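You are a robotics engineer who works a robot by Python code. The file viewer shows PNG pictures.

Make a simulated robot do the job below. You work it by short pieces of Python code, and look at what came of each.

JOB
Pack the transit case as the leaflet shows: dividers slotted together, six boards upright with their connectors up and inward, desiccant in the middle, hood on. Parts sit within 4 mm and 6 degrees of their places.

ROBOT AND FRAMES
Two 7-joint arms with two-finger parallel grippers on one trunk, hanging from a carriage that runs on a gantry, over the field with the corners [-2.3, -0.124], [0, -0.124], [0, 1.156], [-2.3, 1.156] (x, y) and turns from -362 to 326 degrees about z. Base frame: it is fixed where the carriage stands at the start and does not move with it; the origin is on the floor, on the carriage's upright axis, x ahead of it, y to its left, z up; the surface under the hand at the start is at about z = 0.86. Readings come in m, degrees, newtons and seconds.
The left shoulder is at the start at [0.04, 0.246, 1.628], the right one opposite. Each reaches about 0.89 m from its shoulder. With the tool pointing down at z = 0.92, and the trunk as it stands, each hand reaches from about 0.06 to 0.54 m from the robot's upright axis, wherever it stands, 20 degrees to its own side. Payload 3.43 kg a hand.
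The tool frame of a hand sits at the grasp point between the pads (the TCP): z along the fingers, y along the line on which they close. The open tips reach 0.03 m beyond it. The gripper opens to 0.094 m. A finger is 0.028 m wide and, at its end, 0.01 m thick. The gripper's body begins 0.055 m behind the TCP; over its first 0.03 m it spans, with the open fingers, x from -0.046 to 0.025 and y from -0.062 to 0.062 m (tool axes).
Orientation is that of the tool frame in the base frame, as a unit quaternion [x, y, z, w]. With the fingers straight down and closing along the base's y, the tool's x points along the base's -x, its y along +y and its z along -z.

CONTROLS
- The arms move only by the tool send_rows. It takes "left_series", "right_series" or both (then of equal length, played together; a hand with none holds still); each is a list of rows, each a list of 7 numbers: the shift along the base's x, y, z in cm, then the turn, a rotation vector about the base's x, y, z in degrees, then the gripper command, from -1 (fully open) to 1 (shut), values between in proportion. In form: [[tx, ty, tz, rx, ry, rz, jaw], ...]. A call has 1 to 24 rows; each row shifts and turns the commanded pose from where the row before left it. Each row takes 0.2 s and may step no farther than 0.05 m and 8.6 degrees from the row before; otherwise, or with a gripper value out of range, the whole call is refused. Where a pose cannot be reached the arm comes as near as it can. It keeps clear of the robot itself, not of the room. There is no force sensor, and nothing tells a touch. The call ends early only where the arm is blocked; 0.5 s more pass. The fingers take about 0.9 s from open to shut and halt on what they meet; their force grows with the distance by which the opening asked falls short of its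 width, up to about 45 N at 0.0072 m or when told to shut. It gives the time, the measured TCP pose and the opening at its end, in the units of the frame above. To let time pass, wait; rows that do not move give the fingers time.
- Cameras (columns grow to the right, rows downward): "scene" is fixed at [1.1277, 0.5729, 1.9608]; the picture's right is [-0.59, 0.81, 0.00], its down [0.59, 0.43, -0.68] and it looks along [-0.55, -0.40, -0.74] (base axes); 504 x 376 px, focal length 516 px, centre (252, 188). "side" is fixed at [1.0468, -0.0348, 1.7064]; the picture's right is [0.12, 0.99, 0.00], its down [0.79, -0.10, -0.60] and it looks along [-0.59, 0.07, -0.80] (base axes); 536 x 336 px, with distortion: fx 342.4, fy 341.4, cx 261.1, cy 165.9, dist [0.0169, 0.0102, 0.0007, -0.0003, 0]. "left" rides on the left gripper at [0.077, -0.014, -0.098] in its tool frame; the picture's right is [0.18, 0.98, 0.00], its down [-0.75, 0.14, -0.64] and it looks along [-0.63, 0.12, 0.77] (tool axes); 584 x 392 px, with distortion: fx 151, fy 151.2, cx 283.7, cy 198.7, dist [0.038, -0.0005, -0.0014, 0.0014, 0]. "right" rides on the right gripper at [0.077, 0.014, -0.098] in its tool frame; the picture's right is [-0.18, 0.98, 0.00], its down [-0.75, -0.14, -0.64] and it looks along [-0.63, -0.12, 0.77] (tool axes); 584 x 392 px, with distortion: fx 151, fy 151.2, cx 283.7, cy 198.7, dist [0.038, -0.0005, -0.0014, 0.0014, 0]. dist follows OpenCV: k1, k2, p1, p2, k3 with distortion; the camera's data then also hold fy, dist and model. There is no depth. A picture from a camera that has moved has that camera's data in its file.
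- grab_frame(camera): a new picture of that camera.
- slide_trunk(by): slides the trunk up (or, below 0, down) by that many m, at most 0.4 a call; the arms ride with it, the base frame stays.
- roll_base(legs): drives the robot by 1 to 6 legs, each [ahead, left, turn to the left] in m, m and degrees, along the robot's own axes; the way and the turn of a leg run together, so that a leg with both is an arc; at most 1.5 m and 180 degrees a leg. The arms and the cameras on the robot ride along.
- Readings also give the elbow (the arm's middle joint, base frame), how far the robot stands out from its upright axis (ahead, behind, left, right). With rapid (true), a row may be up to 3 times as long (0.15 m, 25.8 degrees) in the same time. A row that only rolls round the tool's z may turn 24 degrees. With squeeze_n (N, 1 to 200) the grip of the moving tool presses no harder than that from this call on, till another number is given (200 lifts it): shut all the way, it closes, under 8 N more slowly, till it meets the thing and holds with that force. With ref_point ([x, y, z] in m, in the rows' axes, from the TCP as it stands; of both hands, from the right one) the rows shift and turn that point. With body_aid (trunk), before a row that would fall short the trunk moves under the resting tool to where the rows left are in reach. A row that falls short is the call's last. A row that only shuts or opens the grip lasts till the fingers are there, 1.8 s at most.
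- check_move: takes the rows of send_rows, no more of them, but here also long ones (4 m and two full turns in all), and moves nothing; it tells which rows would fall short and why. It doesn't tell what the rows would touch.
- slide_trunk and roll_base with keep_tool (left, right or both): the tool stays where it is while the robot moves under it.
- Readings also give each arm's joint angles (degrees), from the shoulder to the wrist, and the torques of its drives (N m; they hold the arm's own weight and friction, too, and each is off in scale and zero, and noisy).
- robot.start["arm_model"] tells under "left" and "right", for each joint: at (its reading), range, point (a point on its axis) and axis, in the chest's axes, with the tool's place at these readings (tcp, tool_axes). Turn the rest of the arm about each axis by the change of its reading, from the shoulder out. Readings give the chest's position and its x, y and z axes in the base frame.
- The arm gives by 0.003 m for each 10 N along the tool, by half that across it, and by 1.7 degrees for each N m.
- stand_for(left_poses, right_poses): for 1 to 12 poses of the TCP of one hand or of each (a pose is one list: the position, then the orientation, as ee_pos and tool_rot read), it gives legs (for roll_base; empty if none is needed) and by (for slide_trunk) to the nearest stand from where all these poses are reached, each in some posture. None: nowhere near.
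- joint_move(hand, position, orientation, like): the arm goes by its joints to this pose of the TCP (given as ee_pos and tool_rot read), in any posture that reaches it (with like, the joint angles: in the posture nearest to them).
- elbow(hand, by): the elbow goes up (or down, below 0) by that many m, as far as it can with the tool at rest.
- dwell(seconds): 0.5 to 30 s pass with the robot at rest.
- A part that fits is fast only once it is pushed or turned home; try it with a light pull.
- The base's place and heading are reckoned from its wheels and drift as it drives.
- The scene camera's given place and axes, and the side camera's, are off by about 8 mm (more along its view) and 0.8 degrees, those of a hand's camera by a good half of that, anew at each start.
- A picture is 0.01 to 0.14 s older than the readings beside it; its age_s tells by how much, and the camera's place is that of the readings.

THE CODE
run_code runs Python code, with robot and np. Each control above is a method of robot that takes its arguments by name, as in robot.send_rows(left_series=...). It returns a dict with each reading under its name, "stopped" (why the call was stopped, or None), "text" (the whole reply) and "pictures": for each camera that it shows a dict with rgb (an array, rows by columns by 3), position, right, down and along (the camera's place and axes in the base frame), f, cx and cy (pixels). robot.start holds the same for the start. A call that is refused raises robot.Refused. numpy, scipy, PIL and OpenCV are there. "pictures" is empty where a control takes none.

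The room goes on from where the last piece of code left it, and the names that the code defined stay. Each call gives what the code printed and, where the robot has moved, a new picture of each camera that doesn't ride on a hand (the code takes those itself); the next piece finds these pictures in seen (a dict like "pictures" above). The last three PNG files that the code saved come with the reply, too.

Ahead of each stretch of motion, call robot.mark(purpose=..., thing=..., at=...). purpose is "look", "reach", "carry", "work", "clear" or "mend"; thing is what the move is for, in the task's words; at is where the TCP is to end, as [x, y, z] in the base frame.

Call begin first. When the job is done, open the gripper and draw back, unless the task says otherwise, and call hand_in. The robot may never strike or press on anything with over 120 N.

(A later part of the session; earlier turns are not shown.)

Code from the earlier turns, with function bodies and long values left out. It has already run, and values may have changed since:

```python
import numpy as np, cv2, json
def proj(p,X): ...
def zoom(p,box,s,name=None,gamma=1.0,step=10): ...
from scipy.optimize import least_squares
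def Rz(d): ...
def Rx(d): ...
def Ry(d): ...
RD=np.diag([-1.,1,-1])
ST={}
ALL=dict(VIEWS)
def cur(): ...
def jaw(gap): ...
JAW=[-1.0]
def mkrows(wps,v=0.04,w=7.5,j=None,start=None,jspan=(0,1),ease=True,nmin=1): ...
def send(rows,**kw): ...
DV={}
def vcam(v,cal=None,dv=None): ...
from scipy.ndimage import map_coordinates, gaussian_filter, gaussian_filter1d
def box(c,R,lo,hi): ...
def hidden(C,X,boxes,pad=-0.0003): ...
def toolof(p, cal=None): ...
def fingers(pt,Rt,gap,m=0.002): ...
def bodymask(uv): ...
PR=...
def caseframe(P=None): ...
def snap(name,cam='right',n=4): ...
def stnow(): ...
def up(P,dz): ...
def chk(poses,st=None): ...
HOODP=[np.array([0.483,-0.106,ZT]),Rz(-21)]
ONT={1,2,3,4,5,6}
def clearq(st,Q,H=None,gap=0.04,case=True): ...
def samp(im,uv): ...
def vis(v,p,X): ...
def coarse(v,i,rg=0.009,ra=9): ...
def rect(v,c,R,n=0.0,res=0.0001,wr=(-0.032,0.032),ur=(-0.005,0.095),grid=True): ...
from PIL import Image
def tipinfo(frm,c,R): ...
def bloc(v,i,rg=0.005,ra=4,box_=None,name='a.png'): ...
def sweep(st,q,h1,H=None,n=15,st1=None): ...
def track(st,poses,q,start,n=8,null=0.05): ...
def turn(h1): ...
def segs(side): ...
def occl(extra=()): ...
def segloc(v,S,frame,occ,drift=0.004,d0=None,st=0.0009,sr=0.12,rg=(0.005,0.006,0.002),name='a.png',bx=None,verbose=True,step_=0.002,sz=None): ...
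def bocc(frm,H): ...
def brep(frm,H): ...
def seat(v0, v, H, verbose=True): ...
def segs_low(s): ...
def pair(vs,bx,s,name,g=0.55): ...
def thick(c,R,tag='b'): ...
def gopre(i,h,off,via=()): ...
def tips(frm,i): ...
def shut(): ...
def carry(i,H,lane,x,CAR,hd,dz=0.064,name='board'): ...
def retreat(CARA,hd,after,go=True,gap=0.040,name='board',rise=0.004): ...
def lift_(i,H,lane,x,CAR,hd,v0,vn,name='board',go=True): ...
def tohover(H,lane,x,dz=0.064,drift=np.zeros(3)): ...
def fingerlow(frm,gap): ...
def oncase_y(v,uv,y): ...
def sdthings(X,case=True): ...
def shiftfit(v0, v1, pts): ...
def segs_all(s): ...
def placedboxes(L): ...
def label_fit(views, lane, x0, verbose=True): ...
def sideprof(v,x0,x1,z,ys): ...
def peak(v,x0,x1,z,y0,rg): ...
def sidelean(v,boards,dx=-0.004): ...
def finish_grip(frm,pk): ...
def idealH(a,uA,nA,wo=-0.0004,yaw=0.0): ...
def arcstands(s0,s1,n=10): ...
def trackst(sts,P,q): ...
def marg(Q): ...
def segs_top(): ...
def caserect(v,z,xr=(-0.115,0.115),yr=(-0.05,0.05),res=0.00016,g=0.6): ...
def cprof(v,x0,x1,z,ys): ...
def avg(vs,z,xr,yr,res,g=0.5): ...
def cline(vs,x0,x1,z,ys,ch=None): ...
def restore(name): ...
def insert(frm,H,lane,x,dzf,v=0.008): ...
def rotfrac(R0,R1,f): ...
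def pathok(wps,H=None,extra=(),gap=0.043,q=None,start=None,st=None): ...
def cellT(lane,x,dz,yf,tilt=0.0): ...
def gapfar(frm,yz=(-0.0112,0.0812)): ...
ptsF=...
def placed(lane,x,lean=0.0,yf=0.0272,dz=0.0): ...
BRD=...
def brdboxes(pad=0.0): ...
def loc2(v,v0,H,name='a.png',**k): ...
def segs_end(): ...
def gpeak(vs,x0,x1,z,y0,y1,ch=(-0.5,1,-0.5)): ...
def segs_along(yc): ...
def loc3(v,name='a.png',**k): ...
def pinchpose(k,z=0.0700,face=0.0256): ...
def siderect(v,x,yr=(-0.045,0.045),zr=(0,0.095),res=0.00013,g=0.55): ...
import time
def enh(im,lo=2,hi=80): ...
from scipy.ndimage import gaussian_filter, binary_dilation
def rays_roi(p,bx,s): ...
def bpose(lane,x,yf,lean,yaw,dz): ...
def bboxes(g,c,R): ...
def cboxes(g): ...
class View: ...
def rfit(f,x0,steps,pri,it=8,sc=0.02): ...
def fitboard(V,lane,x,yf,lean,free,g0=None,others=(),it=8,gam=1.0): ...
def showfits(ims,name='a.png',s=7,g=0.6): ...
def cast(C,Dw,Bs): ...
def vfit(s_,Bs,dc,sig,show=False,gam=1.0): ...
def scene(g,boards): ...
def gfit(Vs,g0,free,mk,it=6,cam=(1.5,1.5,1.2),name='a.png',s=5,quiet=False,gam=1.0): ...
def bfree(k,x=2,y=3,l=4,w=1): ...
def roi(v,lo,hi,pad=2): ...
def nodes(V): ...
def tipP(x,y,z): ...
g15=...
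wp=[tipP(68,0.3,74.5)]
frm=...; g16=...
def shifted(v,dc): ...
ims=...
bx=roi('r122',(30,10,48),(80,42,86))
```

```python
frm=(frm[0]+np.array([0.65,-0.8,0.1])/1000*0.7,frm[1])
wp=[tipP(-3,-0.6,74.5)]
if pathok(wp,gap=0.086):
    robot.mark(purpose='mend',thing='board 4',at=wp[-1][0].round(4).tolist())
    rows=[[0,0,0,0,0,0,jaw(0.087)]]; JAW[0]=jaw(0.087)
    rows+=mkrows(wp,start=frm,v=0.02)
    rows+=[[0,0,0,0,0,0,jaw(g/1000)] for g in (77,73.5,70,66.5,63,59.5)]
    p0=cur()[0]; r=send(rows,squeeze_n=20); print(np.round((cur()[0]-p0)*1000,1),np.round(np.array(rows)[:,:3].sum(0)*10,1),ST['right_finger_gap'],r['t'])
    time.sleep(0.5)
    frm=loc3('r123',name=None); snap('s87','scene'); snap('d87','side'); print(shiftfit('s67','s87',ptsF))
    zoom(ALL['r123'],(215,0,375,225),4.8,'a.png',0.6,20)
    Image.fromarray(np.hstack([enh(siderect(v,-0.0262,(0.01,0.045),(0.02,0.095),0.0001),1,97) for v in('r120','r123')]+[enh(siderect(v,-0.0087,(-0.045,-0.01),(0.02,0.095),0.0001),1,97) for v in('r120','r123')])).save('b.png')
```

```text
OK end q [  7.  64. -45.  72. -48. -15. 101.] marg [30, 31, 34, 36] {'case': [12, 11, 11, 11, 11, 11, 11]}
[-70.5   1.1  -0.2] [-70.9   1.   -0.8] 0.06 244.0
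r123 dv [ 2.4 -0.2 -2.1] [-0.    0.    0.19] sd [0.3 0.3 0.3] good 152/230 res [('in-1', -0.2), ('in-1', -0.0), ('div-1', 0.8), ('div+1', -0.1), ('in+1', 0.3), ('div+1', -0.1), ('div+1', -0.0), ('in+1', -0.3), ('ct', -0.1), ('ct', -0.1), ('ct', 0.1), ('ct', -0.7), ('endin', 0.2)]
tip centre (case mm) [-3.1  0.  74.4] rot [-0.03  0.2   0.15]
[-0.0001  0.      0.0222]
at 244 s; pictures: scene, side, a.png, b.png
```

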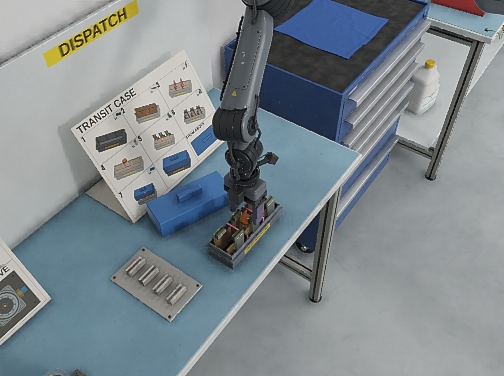

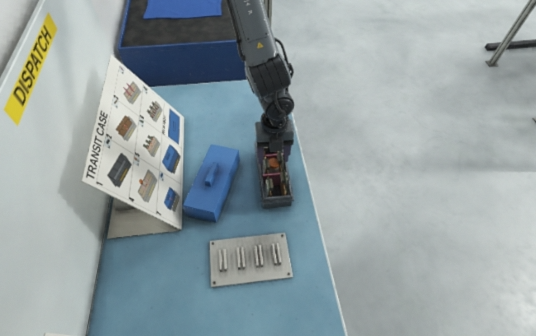

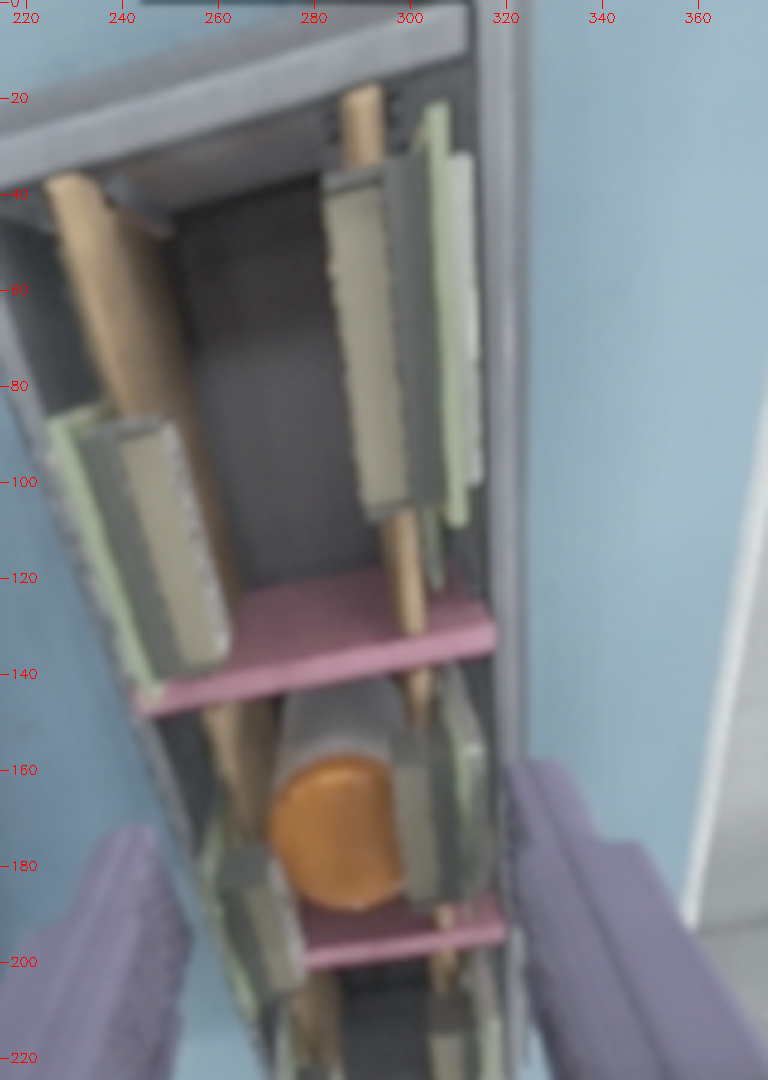

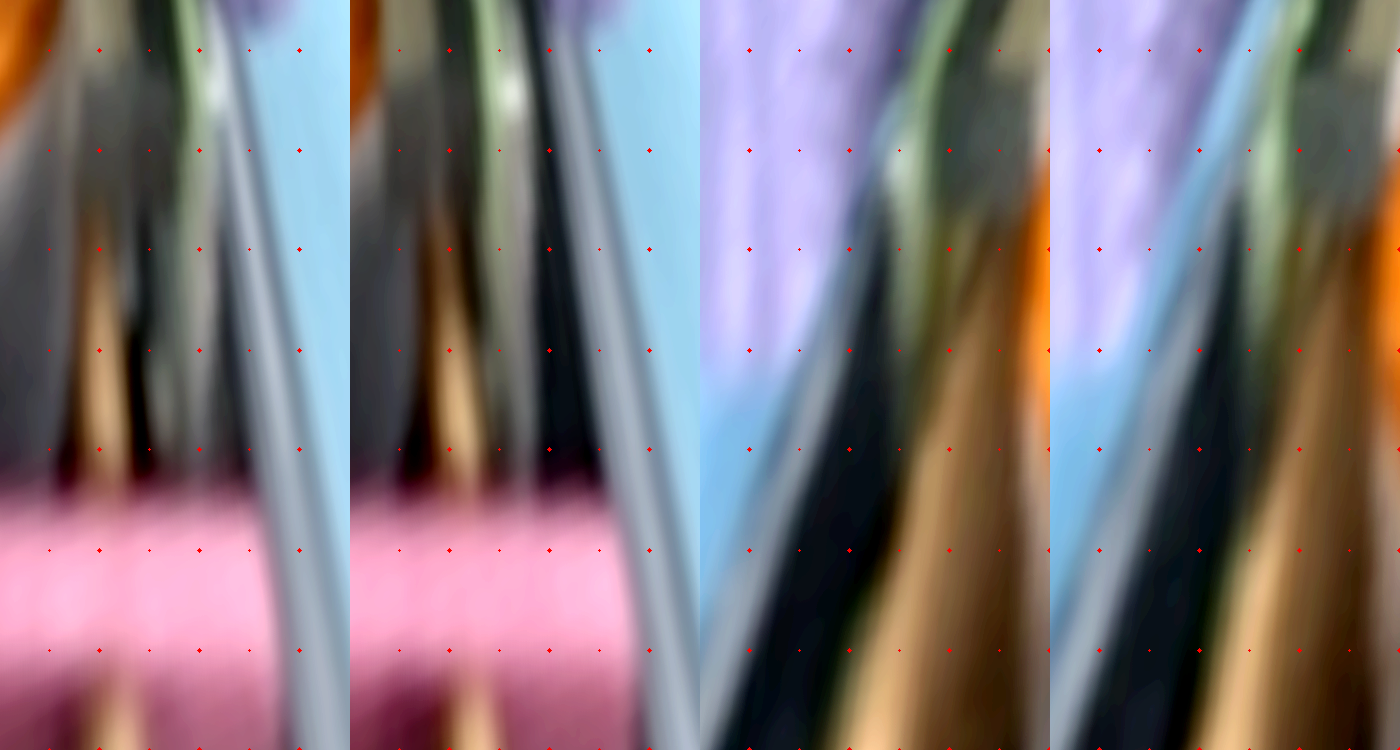

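```python
print(HOODP)
zoom(ALL['r116'],(90,130,290,300),7,'a.png',0.6,20)
zoom(ALL['s86'],(135,160,245,245),12,'b.png',0.7,10)
zoom(ALL['d85'],(175,135,250,230),11,'c.png',0.7,10)
```

```text
[array([ 0.483, -0.106,  0.865]), array([[ 0.9336,  0.3584,  0.    ],
       [-0.3584,  0.9336,  0.    ],
       [ 0.    ,  0.    ,  1.    ]])]
at 244 s; pictures: a.png, b.png, c.png
```

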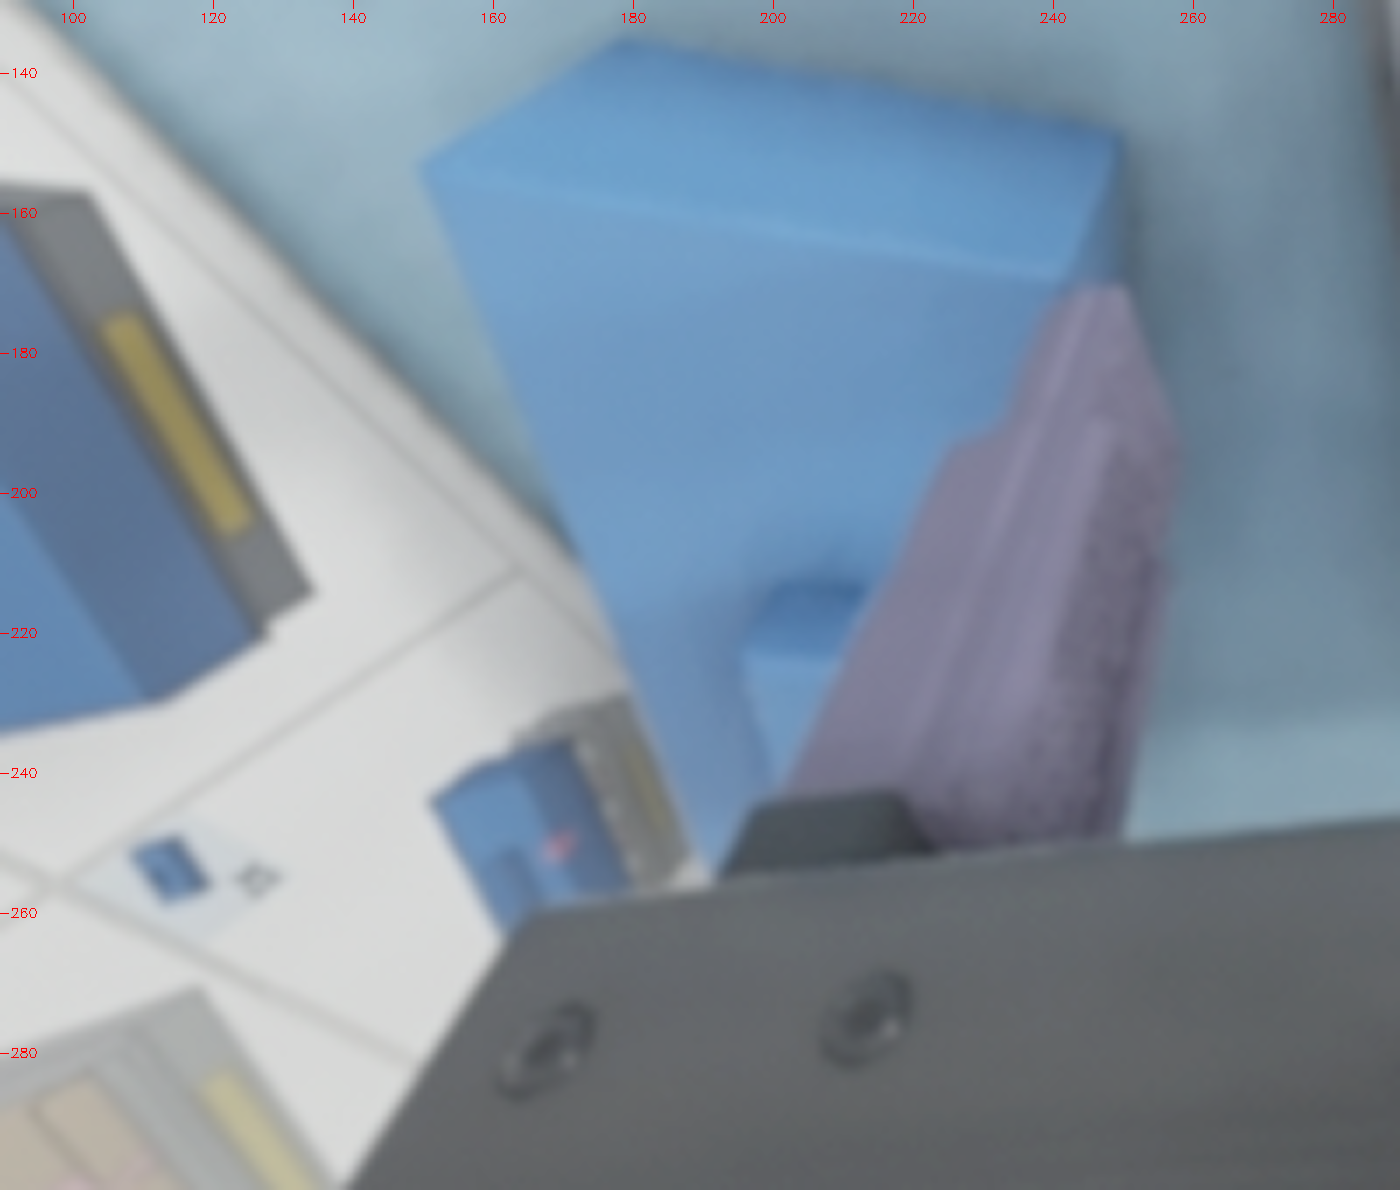

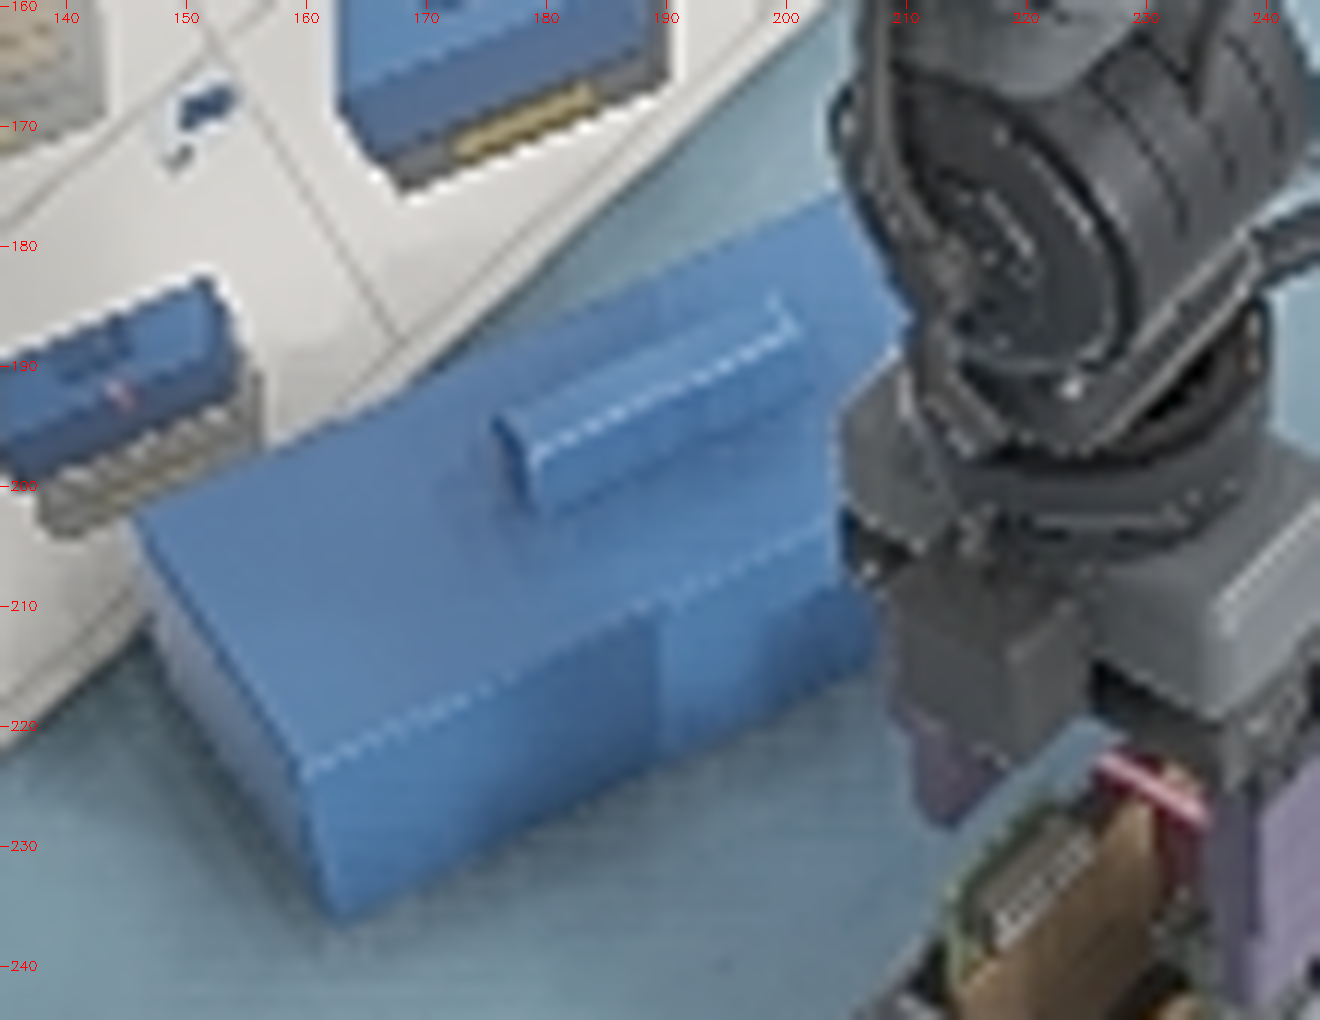

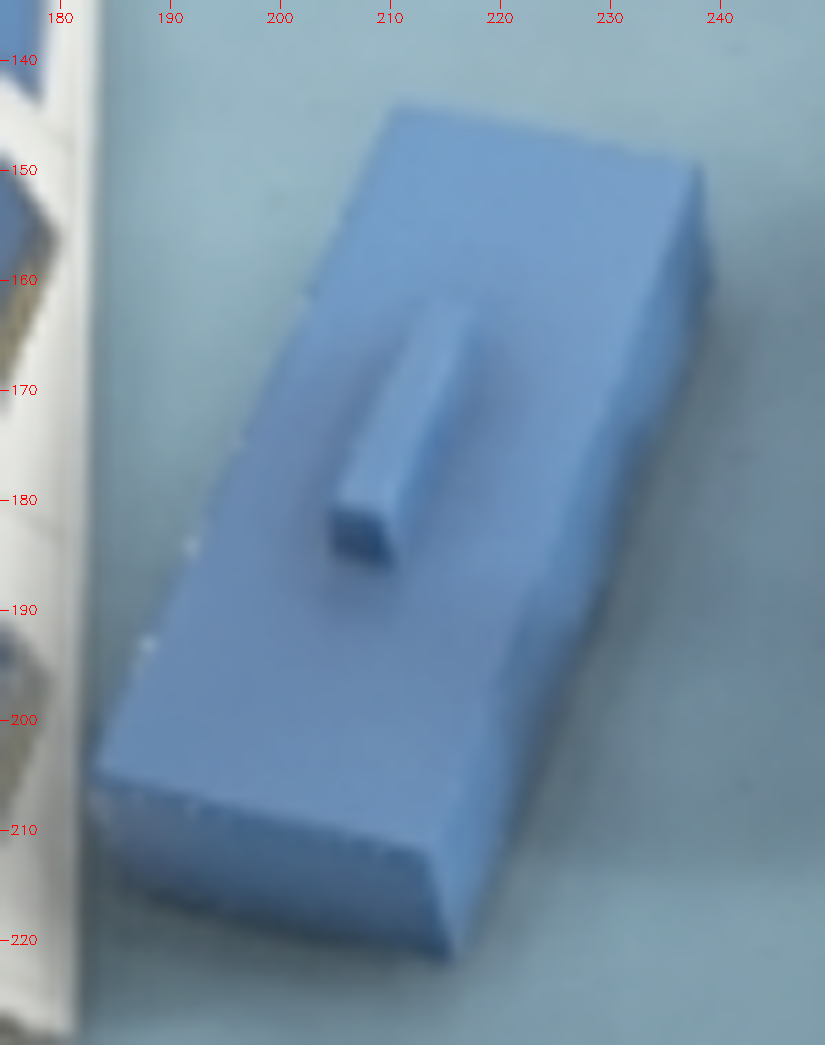

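```python
CAMC={'r106':(0.3,-0.6,-0.6),'r107':(0.3,0.5,0.1),'r108':(0.5,-1.1,0.1),'r109':(0.6,-0.7,-0.2),'r110':(0.15,0.75,0.4),'r112':(0.25,0.7,0.1),'r113':(0.4,-0.4,0.7),'r115':(0.6,-0.7,0.1),'r116':(0.3,0.1,-0.1),'r117':(0.25,0.8,0.45),'r118':(0.4,-0.4,0.2),'r119':(0.45,0.35,0.25),'r120':(0.2,-0.8,0.8),'r122':(0.6,-0.8,0.1),'r99':(0.7,-0.1,-0.7)}
for v,d in CAMC.items(): DV[v]=DV[v].copy(); shifted(v,np.array(d)*0.8)
HP=dict(x=483.,y=-106.,yaw=-21.,L=110.,W=45.,H=57.,z=0.,hl=35.,hw=7.5,hh=20.,rx=0.,ry=0.)
def hoodB(h):
    c=np.array([h['x']/1000,h['y']/1000,PR['zt']+h['z']/1000]); R=Rz(h['yaw'])@Rx(h['rx'])@Ry(h['ry'])
    return {'hood':box(c,R,np.array([-h['L'],-h['W'],0])/1000,np.array([h['L'],h['W'],h['H']])/1000),'handle':box(c,R,np.array([-h['hl'],-h['hw'],h['H']])/1000,np.array([h['hl'],h['hw'],h['H']+h['hh']])/1000)}
EDGES=[(a,s1,s2) for a in range(3) for s1 in(-1,1) for s2 in(-1,1)]
def ept(b,e,t):
    a,s1,s2=e; o=[k for k in range(3) if k!=a]; L=np.zeros((len(t),3)); L[:,a]=t; L[:,o[0]]=s1; L[:,o[1]]=s2; return b[0]+(L*b[2])@b[1].T
def evis(b,e,C):
    a,s1,s2=e; o=[k for k in range(3) if k!=a]; q=(C-b[0])@b[1]; return int(q[o[0]]*s1>b[2][o[0]])+int(q[o[1]]*s2>b[2][o[1]])
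def chans(v):
    a=ALL[v]['rgb'].astype(float)+4; return {'c':(a[...,2]-a[...,1])/(a[...,2]+a[...,1])*400,'r':(a[...,2]-a[...,0])/(a[...,2]+a[...,0])*250,'l':np.log(a.mean(2))*100}
def emeas(v,p,B,occ,rng,which=None,sp=2.5,thr=1.2):
    ch=chans(v); Gd={k:(gaussian_filter(a,0.7,order=(0,1)),gaussian_filter(a,0.7,order=(1,0))) for k,a in ch.items()}; hh,ww=ALL[v]['rgb'].shape[:2]; out=[]; C=p['position']
    for nm,b in B.items():
        for e in EDGES:
            nv=evis(b,e,C)
            if nv==0 or (which and not which(nm,e,nv)): continue
            ends=proj(p,ept(b,e,np.array([-1.,1.]))); n=int(np.clip(np.linalg.norm(ends[1]-ends[0])/sp,3,80)); t=np.linspace(-1,1,n+2)[1:-1]; X=ept(b,e,t); uv=proj(p,X)
            ok=(uv[:,0]>5)&(uv[:,0]<ww-6)&(uv[:,1]>5)&(uv[:,1]<hh-6)&((X-C)@p['along']>0.02)&~hidden(C,X,list(B.values()),-0.0005)
            if len(occ): ok&=~hidden(C,X,occ,0.002)
            if v[0]=='r': ok&=~bodymask(uv)&~hidden(C,X,fingers(*toolof(p),ALL[v]['gap']),0.002)
            if ok.sum()<2: continue
            t,X,uv=t[ok],X[ok],uv[ok]; tg=proj(p,ept(b,e,t+1e-3))-uv; nn=np.c_[-tg[:,1],tg[:,0]]; nn/=np.linalg.norm(nn,axis=1,keepdims=True)
            nn*=np.sign(((uv-proj(p,b[0][None]))*nn).sum(1))[:,None]
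            ss=np.arange(-rng,rng+.01,0.25); U=uv[None]+ss[:,None,None]*nn[None]; g=lambda k:samp(Gd[k][0],U)*nn[:,0]+samp(Gd[k][1],U)*nn[:,1]
            Rr=-(g('c')+g('r'))/2 if (nm=='hood' and nv==1) else np.abs(g('l'))
            Rr=gaussian_filter1d(gaussian_filter1d(Rr,1.0,axis=0,mode='nearest'),0.8,axis=1,mode='nearest'); k=Rr.argmax(0); i=np.arange(len(t)); good=(k>0)&(k<len(ss)-1)&(Rr[k,i]>thr); k=np.clip(k,1,len(ss)-2)
            a_,b_,c_=Rr[k-1,i],Rr[k,i],Rr[k+1,i]; m=uv+nn*(ss[k]+0.125*(a_-c_)/np.minimum(a_-2*b_+c_,-1e-6))[:,None]
            if good.sum()>=2: out.append(dict(v=v,nm=nm,e=e,nv=nv,t=t[good],m=m[good],n=nn[good],w=np.minimum(1,b_[good]/5)*np.sqrt(min(1,5/good.sum()))*(1 if (nm=='hood' and nv==1) else 0.5)))
    return out
def eresid(M,p,B): return ((proj(p,ept(B[M['nm']],M['e'],M['t']))-M['m'])*M['n']).sum(1)
def hfit(vs,h0,free,cam={},rngs=(4,2,1.5),occ=(),which=None,mkB=hoodB,verbose=True):
    names=list(free); n=len(names); x0=np.r_[[h0[k] for k in names],np.zeros(6*len(vs))]; pri=np.r_[list(free.values()),np.concatenate([cam.get(v,[.4,.4,.4,.08,.08,.08]) for v in vs])]; x=x0.copy()
    def cams(x): return {v:vcam(v,None,DV.get(v,np.zeros(6))+x[n+6*i:n+6*i+6]*[1e-3,1e-3,1e-3,np.pi/180,np.pi/180,np.pi/180]) for i,v in enumerate(vs)}
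    hh=lambda x:{**h0,**dict(zip(names,x[:n]))}
    for rg in rngs:
        P=cams(x); B=mkB(hh(x)); Ms=sum([emeas(v,P[v],B,occ,rg*(1 if v[0]=='r' else 0.75),which,sp=2.5 if v[0]=='r' else 1.5) for v in vs],[])
        def f(x):
            P=cams(x); B=mkB(hh(x)); o=[]
            for M in Ms: e=eresid(M,P[M['v']],B)/(0.4 if M['v'][0]=='r' else 0.25); o.append(M['w']*np.sign(e)*np.sqrt(2*np.log1p(e*e/2)))
            return np.r_[np.concatenate(o),(x-x0)/pri]
        r=least_squares(f,x,x_scale=np.minimum(pri,1),max_nfev=12); x=r.x
    sd=np.sqrt(np.diag(np.linalg.inv(r.jac.T@r.jac))); h=hh(x); P=cams(x); B=mkB(h)
    if verbose:
        print(' '.join('%s %.2f(%.2f)'%a for a in zip(names,x,sd)))
        for i,v in enumerate(vs): print(v,np.round(x[n+6*i:n+6*i+6],2).tolist(),[(M['nm'][:2]+''.join('xyz'[M['e'][0]])+''.join('-+'[s>0] for s in M['e'][1:]),round(float(np.median(eresid(M,P[v],B))),1)) for M in Ms if M['v']==v and (verbose>1 or M['nm']=='hood')])
    return h,P,Ms
def hshow(v,P,h,Ms,name,mkB=hoodB,pad=10,bx=None):
    B=mkB(h); u=np.vstack([M['m'] for M in Ms if M['v']==v]); hh,ww=ALL[v]['rgb'].shape[:2]; bx=bx or tuple(np.r_[np.maximum(u.min(0)-pad,0),np.minimum(u.max(0)+pad,[ww,hh])].astype(int).tolist()); s=min(1400/(bx[2]-bx[0]),1000/(bx[3]-bx[1]))
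    im=zoom(ALL[v],bx,s,None,0.75,0); C=P[v]['position']
    for nm,b in B.items():
        for e in EDGES:
            X=ept(b,e,np.linspace(-1,1,40)); X=X[~hidden(C,X,list(B.values()),-0.0005)&((X-C)@P[v]['along']>0.02)]
            if len(X):
                for q in (proj(P[v],X)-bx[:2]+0.5)*s:
                    if abs(q).max()<5000: cv2.circle(im,(int(q[0]),int(q[1])),1,(255,255,0),-1)
    for q in (u-bx[:2]+0.5)*s: cv2.circle(im,(int(q[0]),int(q[1])),2,(255,0,0),-1)
    Image.fromarray(im).save(name)
t0=time.time(); vs=['r99','r106','r108','r110','r116','r117','r118','r120','r122','r115']
h1,P1,M1=hfit(vs,HP,dict(x=8,y=8,yaw=3,L=3,W=3,H=4,z=2,hl=4,hw=2,hh=4),rngs=(6,3,2)); print(time.time()-t0)
hshow('r99',P1,h1,M1,'a.png'); hshow('r122',P1,h1,M1,'b.png'); hshow('r108',P1,h1,M1,'c.png')
```

```text
x 488.53(0.51) y -106.56(0.71) yaw -21.09(0.10) L 107.51(0.46) W 46.69(0.24) H 55.02(0.47) z -2.07(0.81) hl 34.74(0.34) hw 6.42(0.25) hh 27.10(0.32)
r99 [-0.13, -0.1, 0.25, -0.05, 0.0, -0.01] [('hox-+', 0.0), ('hox+-', 0.1), ('hox++', -1.0), ('hoy--', -0.3), ('hoy-+', 0.7), ('hoy++', 0.1), ('hoz--', 2.0), ('hoz-+', 0.8)]
r106 [0.15, 0.02, 0.3, -0.05, -0.08, 0.01] [('hox-+', 1.2), ('hox+-', 0.2), ('hox++', 0.3), ('hoy--', -0.1), ('hoy-+', 0.8), ('hoy++', 0.4), ('hoz-+', 0.6)]
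r108 [-0.11, -0.11, -0.03, -0.02, 0.01, -0.01] [('hox-+', -0.0), ('hox+-', -0.0), ('hox++', -0.3), ('hoy--', -0.0), ('hoy-+', 1.2), ('hoz-+', 0.6)]
r110 [0.08, 0.11, 0.15, -0.01, -0.05, -0.0] [('hox-+', 2.2), ('hox+-', 0.2), ('hox++', 1.1), ('hoy--', -0.2), ('hoy-+', 1.4), ('hoz-+', 0.4)]
r116 [-0.03, 0.1, -0.17, 0.02, 0.01, 0.02] [('hox-+', -0.2), ('hox+-', 0.0), ('hoy--', -0.0), ('hoy-+', 1.3), ('hoz-+', -0.6)]
r117 [0.03, 0.08, -0.13, 0.02, -0.0, 0.01] [('hox-+', -0.4), ('hox+-', 0.1), ('hoy--', -0.1), ('hoy-+', 1.4), ('hoz-+', 0.5)]
r118 [0.12, 0.23, -0.09, 0.04, -0.02, 0.03] [('hox-+', 0.1), ('hox+-', 0.2), ('hox++', 0.2), ('hoy--', -0.2), ('hoy-+', 1.3), ('hoz-+', 0.8)]
r120 [0.2, -0.01, 0.01, -0.01, -0.06, 0.02] [('hox-+', -0.4), ('hox+-', 0.1), ('hox++', -1.0), ('hoy--', -0.1), ('hoy-+', 0.2), ('hoy++', 0.0)]
r122 [-0.24, -0.11, -0.16, -0.01, 0.04, -0.05] [('hox+-', 0.1), ('hox++', -1.3), ('hoy++', 0.2), ('hoz++', -0.3)]
r115 [-0.07, -0.19, -0.04, -0.03, 0.0, -0.0] [('hox-+', -0.2), ('hox+-', -0.1), ('hox++', 0.2), ('hoy--', -0.1), ('hoy-+', -0.1), ('hoy++', 0.1)]
62.143688917160034
at 244 s; pictures: a.png, b.png, c.png
```

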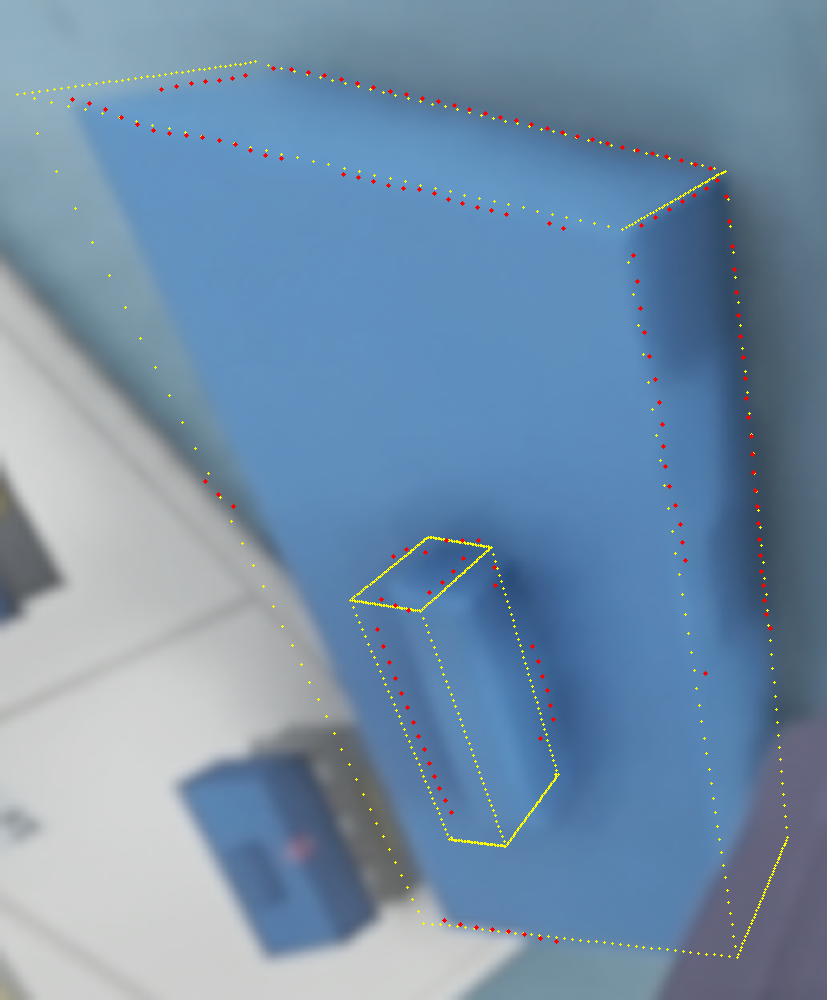

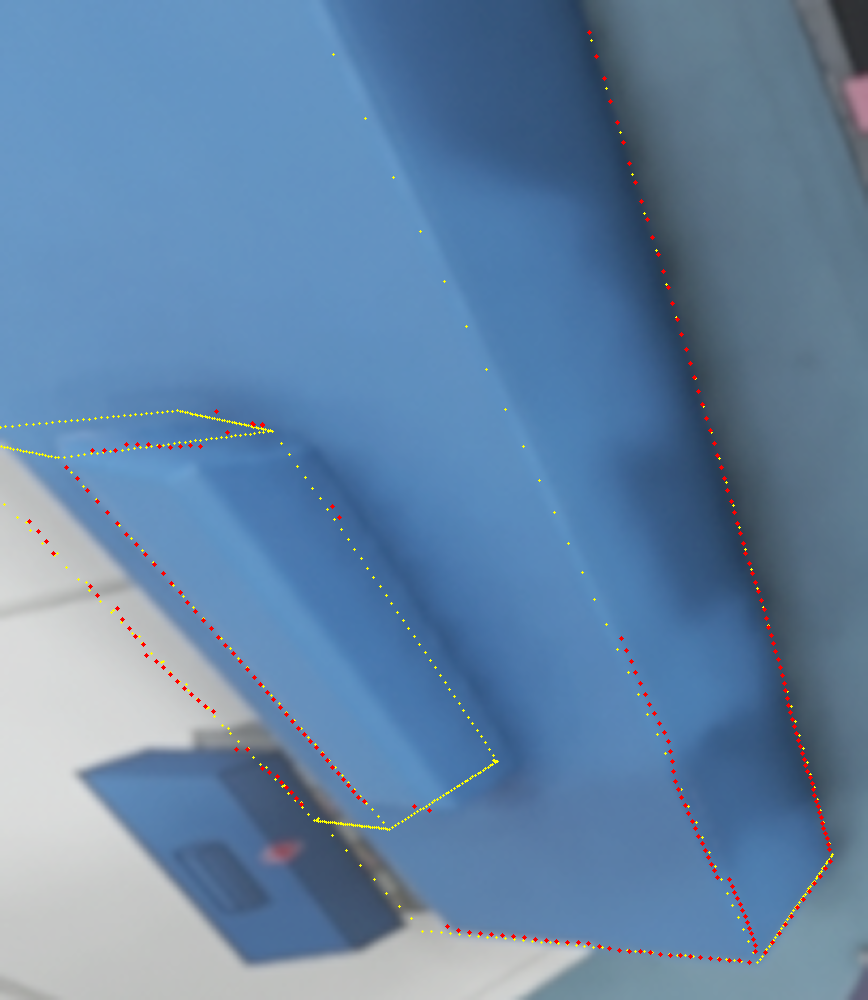

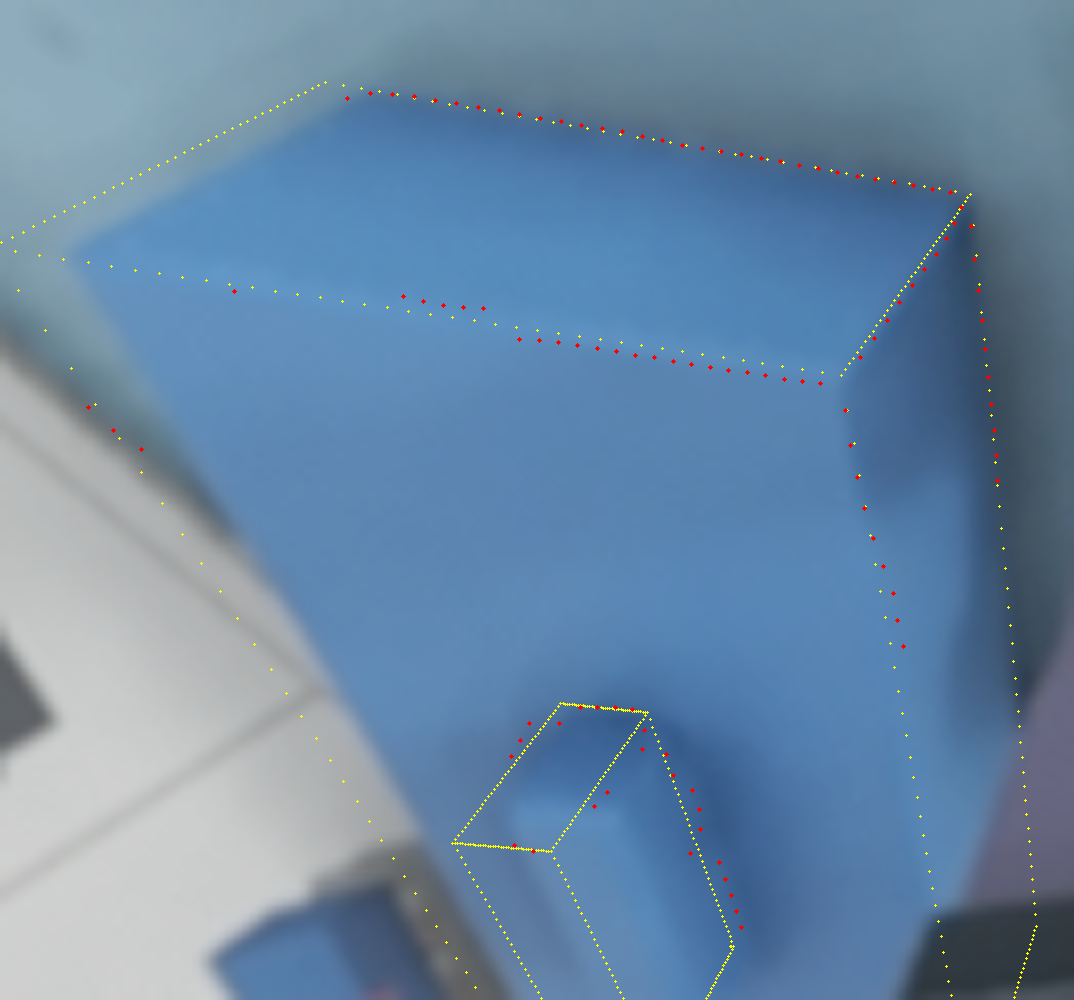

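```python
t0=time.time(); h0=dict(h1); h0.update(x=489.8,y=-103.0,W=43.,hh=18,hw=7.5,hl=33,z=-1.5)
vs=['r99','r106','r108','r116','r118','r120','r122','r115']
h1,P1,M1=hfit(vs,h0,dict(x=8,y=8,yaw=3,L=3,W=3,H=4,z=1.5,hl=4,hw=2,hh=4),rngs=(3,1.5)); print(time.time()-t0)
hshow('r99',P1,h1,M1,'a.png'); hshow('r122',P1,h1,M1,'b.png'); hshow('r108',P1,h1,M1,'c.png')
```

```text
x 491.00(0.47) y -105.00(0.64) yaw -21.53(0.08) L 109.06(0.40) W 43.66(0.17) H 53.90(0.30) z -2.73(0.74) hl 34.94(0.25) hw 8.56(0.15) hh 19.24(0.21)
r99 [-0.08, -0.16, 0.25, -0.05, -0.02, -0.01] [('hox-+', -0.2), ('hox+-', 0.1), ('hox++', -0.5), ('hoy--', -0.2), ('hoy-+', 0.8), ('hoy++', 0.2), ('hoz--', 0.1), ('hoz-+', 0.4)]
r106 [0.33, 0.02, 0.13, -0.01, -0.05, 0.04] [('hox-+', -0.1), ('hox+-', 0.0), ('hox++', 0.5), ('hoy--', -0.1), ('hoy-+', -0.9), ('hoz--', -0.0), ('hoz-+', 0.4)]
r108 [-0.07, -0.06, -0.08, 0.0, 0.02, -0.0] [('hox-+', -0.1), ('hox+-', -0.1), ('hox++', 0.3), ('hoy--', -0.0), ('hoy-+', -1.0), ('hoz--', 0.0), ('hoz-+', 0.3)]
r116 [-0.02, 0.16, -0.1, 0.03, 0.01, 0.01] [('hox-+', -0.0), ('hox+-', 0.1), ('hoy--', 0.0), ('hoy-+', -0.9), ('hoz--', 0.0), ('hoz-+', -0.4)]
r118 [0.19, 0.31, -0.18, 0.06, -0.02, 0.04] [('hox-+', -0.0), ('hox+-', 0.2), ('hox++', 0.7), ('hoy--', -0.0), ('hoy-+', -1.0), ('hoz--', -0.1), ('hoz-+', 0.6)]
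r120 [0.08, -0.02, -0.16, -0.01, -0.05, 0.02] [('hox-+', -0.1), ('hox+-', 0.1), ('hox++', 0.0), ('hoy--', -0.3), ('hoy-+', 0.3), ('hoy++', 0.1), ('hoz--', 0.0), ('hoz-+', 0.5)]
r122 [-0.15, 0.02, 0.2, -0.04, 0.0, -0.04] [('hox-+', 0.2), ('hox+-', 0.2), ('hox++', -0.4), ('hoy++', 0.1), ('hoz++', -0.0)]
r115 [-0.27, -0.27, 0.02, -0.04, 0.01, -0.04] [('hox-+', -0.0), ('hox+-', 0.0), ('hox++', -0.1), ('hoy--', -0.3), ('hoy-+', 0.2), ('hoy++', -0.0), ('hoz--', 0.1), ('hoz-+', 0.4)]
22.690781354904175
at 244 s; pictures: a.png, b.png, c.png
```

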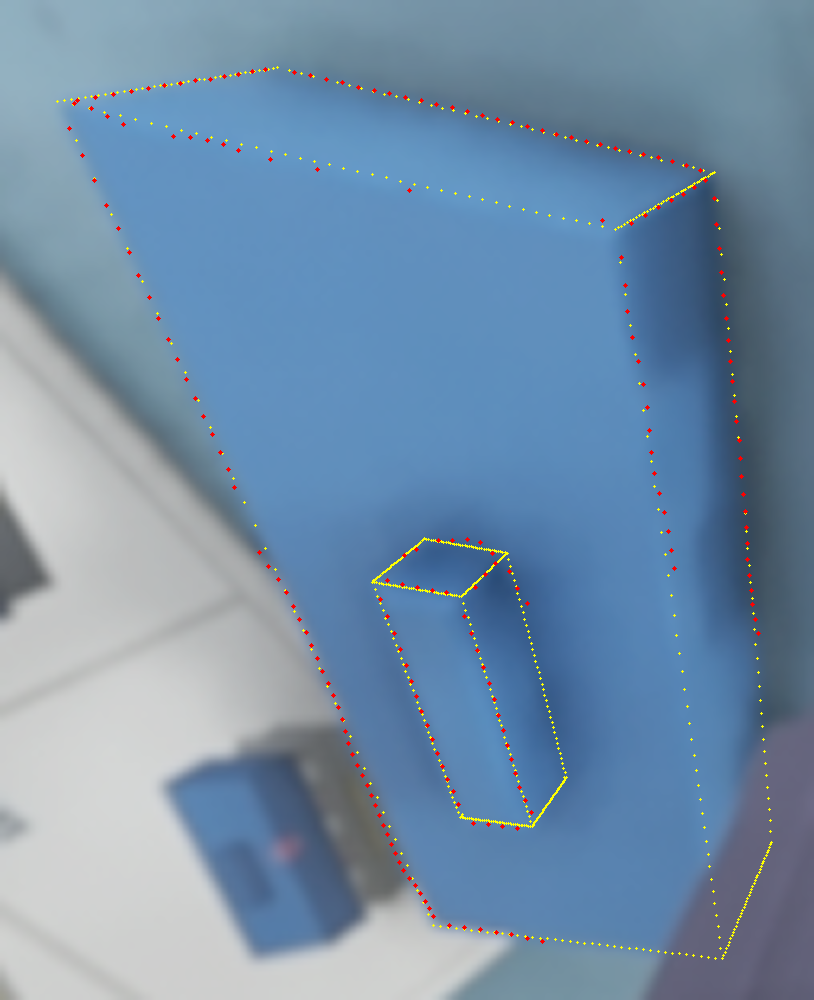

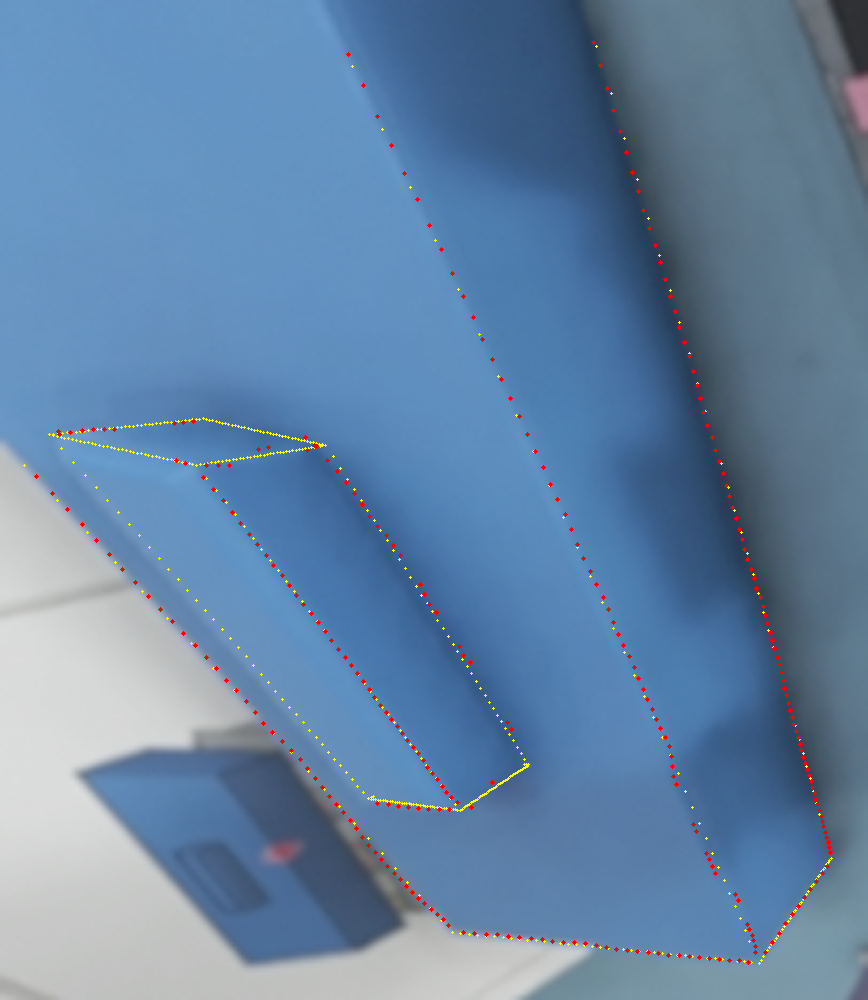

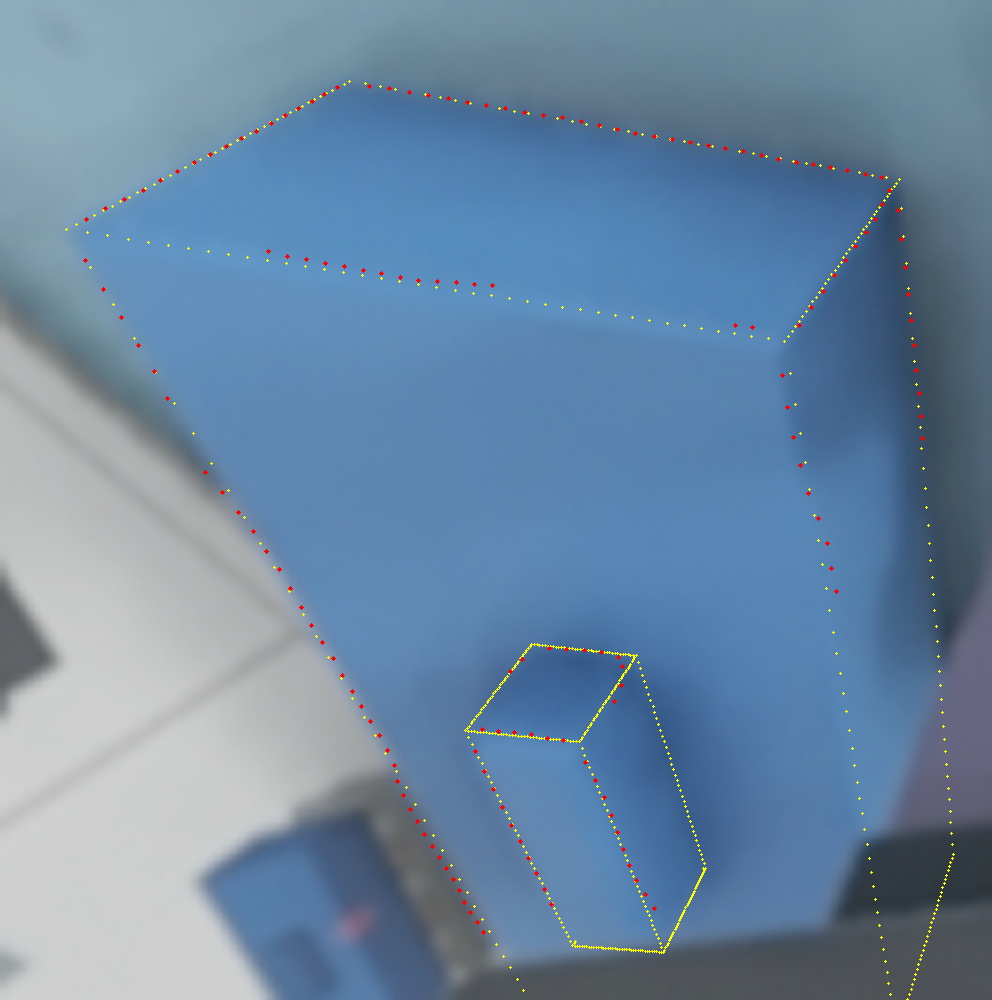

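```python
def hoodP(h,ztip): return np.array([h['x']/1000,h['y']/1000,PR['zt']+(ztip+30)/1000]),Rz(h['yaw'])@RD
frm=(frm[0]+np.array([0.3,-0.6,0.6])/1000*0.7,frm[1])
Ph=hoodP(h1,86); a=tipP(-3,0,88); b=tipP(-2,-6,106)
mid=((b[0]+Ph[0])/2+[0,0,0.014],Rz(-11)@RD)
wps=[a,b,mid,up(Ph,0.008),Ph]
back_=[hoodP(h1,54),hoodP(h1,150),tipP(0,0,170),tipP(0,0,94)]
pathok(wps+back_,gap=0.06)
Q=track(stnow(),wps+back_,ST['right_joint angles'],cur(),n=3); print(np.round(Q).astype(int))
print(chk(wps+back_)['text'])
print({k:(v['range'] if isinstance(v,dict) else v) for k,v in enumerate(robot.start['arm_model']['right']['joints'])} if 'joints' in robot.start['arm_model']['right'] else robot.start['arm_model']['right'])
```

```text
OK end q [  6.  66. -42.  76. -50. -16. 103.] marg [36, 36, 35, 35, 35, 35, 34, 35, 36, 36, 36, 35, 33, 33, 34, 34, 28, 20, 13, 32, 32, 31, 33, 33, 29, 30, 32, 34] {'case': [-2, -2, -1, -1, -1, -1, 1, 4, 7, 10, 13, 16, 19, 20, 21, 21, 22, 23, 28, 37, 48, 60, 71, 82, 93, 93, 93, 92, 92, 91, 91, 89, 88, 87, 87, 87, 86, 87, 91, 97, 104, 110, 118, 97, 81, 74, 76, 80, 83, 70, 58, 45, 32, 20, 7], 'hood': [71, 72, 72, 73, 74, 75, 76, 76, 76, 77, 78, 79, 80, 70, 62, 55, 51, 49, 39, 29, 23, 20, 17, 15, 21, 20, 19, 19, 18, 18, 17, 17, 15, 10, 4, -1, -6, 10, 17, 26, 39, 54, 70, 71, 74, 84, 100, 116, 131, 120, 111, 101, 93, 85, 79]}
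[[  7  64 -46  73 -48 -15 102]
 [  8  65 -46  74 -48 -15 103]
 [  7  65 -45  75 -49 -15 103]
 [  7  66 -45  75 -49 -15 103]
 [  7  67 -45  76 -49 -14 104]
 [  7  68 -45  77 -49 -14 105]
 [  7  69 -45  78 -50 -14 105]
 [  6  70 -44  75 -49 -11 106]
 [  5  71 -44  71 -48  -7 106]
 [  5  71 -43  67 -48  -4 106]
 [  6  69 -43  60 -49  -1 105]
 [  9  67 -44  51 -50   2 102]
 [ 14  63 -46  39 -51   5  98]
 [ 15  63 -47  38 -51   5  97]
 [ 15  62 -47  36 -51   5  97]
 [ 16  62 -48  35 -51   6  96]
 [ 19  59 -51  29 -50   7  94]
 [ 23  55 -55  21 -50  10  91]
 [ 28  51 -73  14 -45  21  99]
 [ 13  59 -33  32 -55  -2  87]
 [  4  65 -27  45 -57  -3  94]
 [ -3  70 -23  54 -58  -2 100]
 [-10  73 -20  70 -56  -6 106]
 [-11  74 -20  81 -57 -11 108]
 [ -7  72 -22  89 -60 -17 109]
 [ -5  68 -24  85 -59 -19 105]
 [ -3  65 -26  80 -57 -20 101]
 [ -1  61 -28  75 -55 -20  97]]
every row is in reach
{'at': [16.29, -5.25, 6.91, 88.88, -25.93, -106.07, 19.85], 'range': [[-66.0, 170.0], [-23.0, 147.0], [-147.0, 147.0], [2.0, 144.0], [-84.0, 84.0], [-115.0, 115.0], [-172.0, 172.0]], 'point': [[0.04, -0.1732, 0.0], [0.04, -0.2462, 0.0], [0.0684, -0.2369, -0.0971], [0.1645, -0.2189, -0.3154], [0.4447, -0.2493, -0.275], [0.5154, -0.2238, -0.2533], [0.5154, -0.2239, -0.3083]], 'axis': [[0.0, -1.0, 0.0], [-0.9599, 0.0, -0.2804], [0.2792, 0.0916, -0.9558], [-0.0899, -0.9886, -0.121], [0.2606, 0.0939, -0.9609], [0.3394, -0.9406, 0.0001], [0.0002, -0.0001, -1.0]], 'slides': [False, False, False, False, False, False, False], 'tcp': [0.5154, -0.2239, -0.4433], 'tool_axes': [[-1.0, 0.0002, -0.0002], [0.0002, 1.0, -0.0001], [0.0002, -0.0001, -1.0]]}
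at 244 s; pictures: scene, side
```

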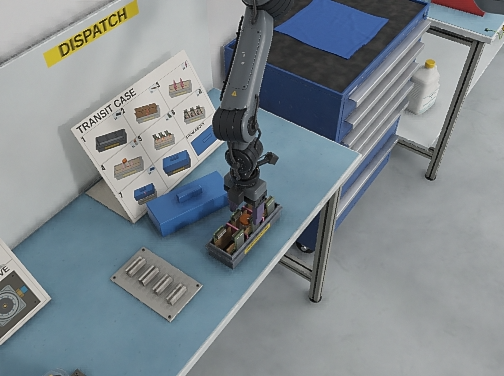

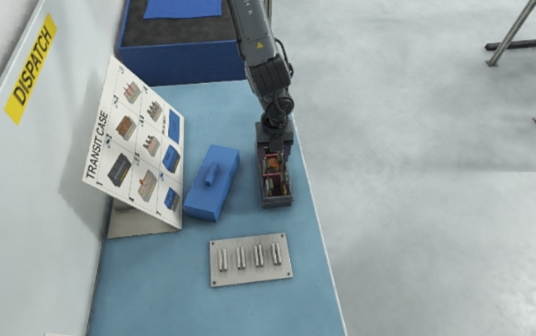

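```python
HOODP[0]=np.array([0.491,-0.105,PR['zt']-0.0027]); HOODP[1]=Rz(-21.53); ONT=[] if 'ONT' not in globals() else ONT; print(ONT)
Ph=hoodP(h1,142); a=tipP(-3,-0.4,86); b=tipP(-2,-5,108)
mid=((b[0]+Ph[0])/2+[0,0,0.012],Rz(-11)@RD)
wps=[a,b,mid,Ph]
ok=pathok(wps,gap=0.06)
st=stnow(); Q=track(st,wps,ST['right_joint angles'],cur(),n=4); st2=(st[0],st[1],st[2],st[3]-0.052)
w2=[hoodP(h1,54),hoodP(h1,150),tipP(0,0,160),tipP(0,0,94)]
Q2=track(st2,w2,Q[-1],hoodP(h1,90),n=3); print(np.round(Q2).astype(int)); d,_=clearq(st2,Q2,None,0.04); print(np.round(d['env']*1000), chk(w2,st2)['text'])
```

```text
set()
OK end q [  7.  73. -43.  55. -51.   5. 107.] marg [36, 36, 36, 35, 35, 35, 34, 35, 35, 35, 35, 34, 33] {'case': [-2, -2, -2, -2, -2, -1, -1, 3, 6, 10, 14, 17, 21, 26, 31, 35, 40, 45, 53, 59, 68, 78, 89, 101, 114]}
[[  7  73 -43  55 -51   5 107]
 [  8  71 -44  51 -51   5 105]
 [ 10  69 -45  48 -51   5 103]
 [ 12  66 -46  44 -51   5 101]
 [  7  72 -43  54 -51   5 106]
 [  3  78 -40  62 -51   6 111]
 [ -1  84 -39  68 -50   8 116]
 [ -3  87 -38  81 -49   3 119]
 [ -1  86 -37  90 -51  -4 119]
 [  2  83 -36  97 -57 -11 118]
 [  2  80 -37  93 -56 -12 115]
 [  3  76 -38  90 -55 -14 112]
 [  3  73 -39  86 -54 -14 110]]
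[ 88.  76.  64.  52.  84. 107. 123. 151. 154. 158. 136. 114.  92.] every row is in reach
at 244 s; pictures: scene, side
```

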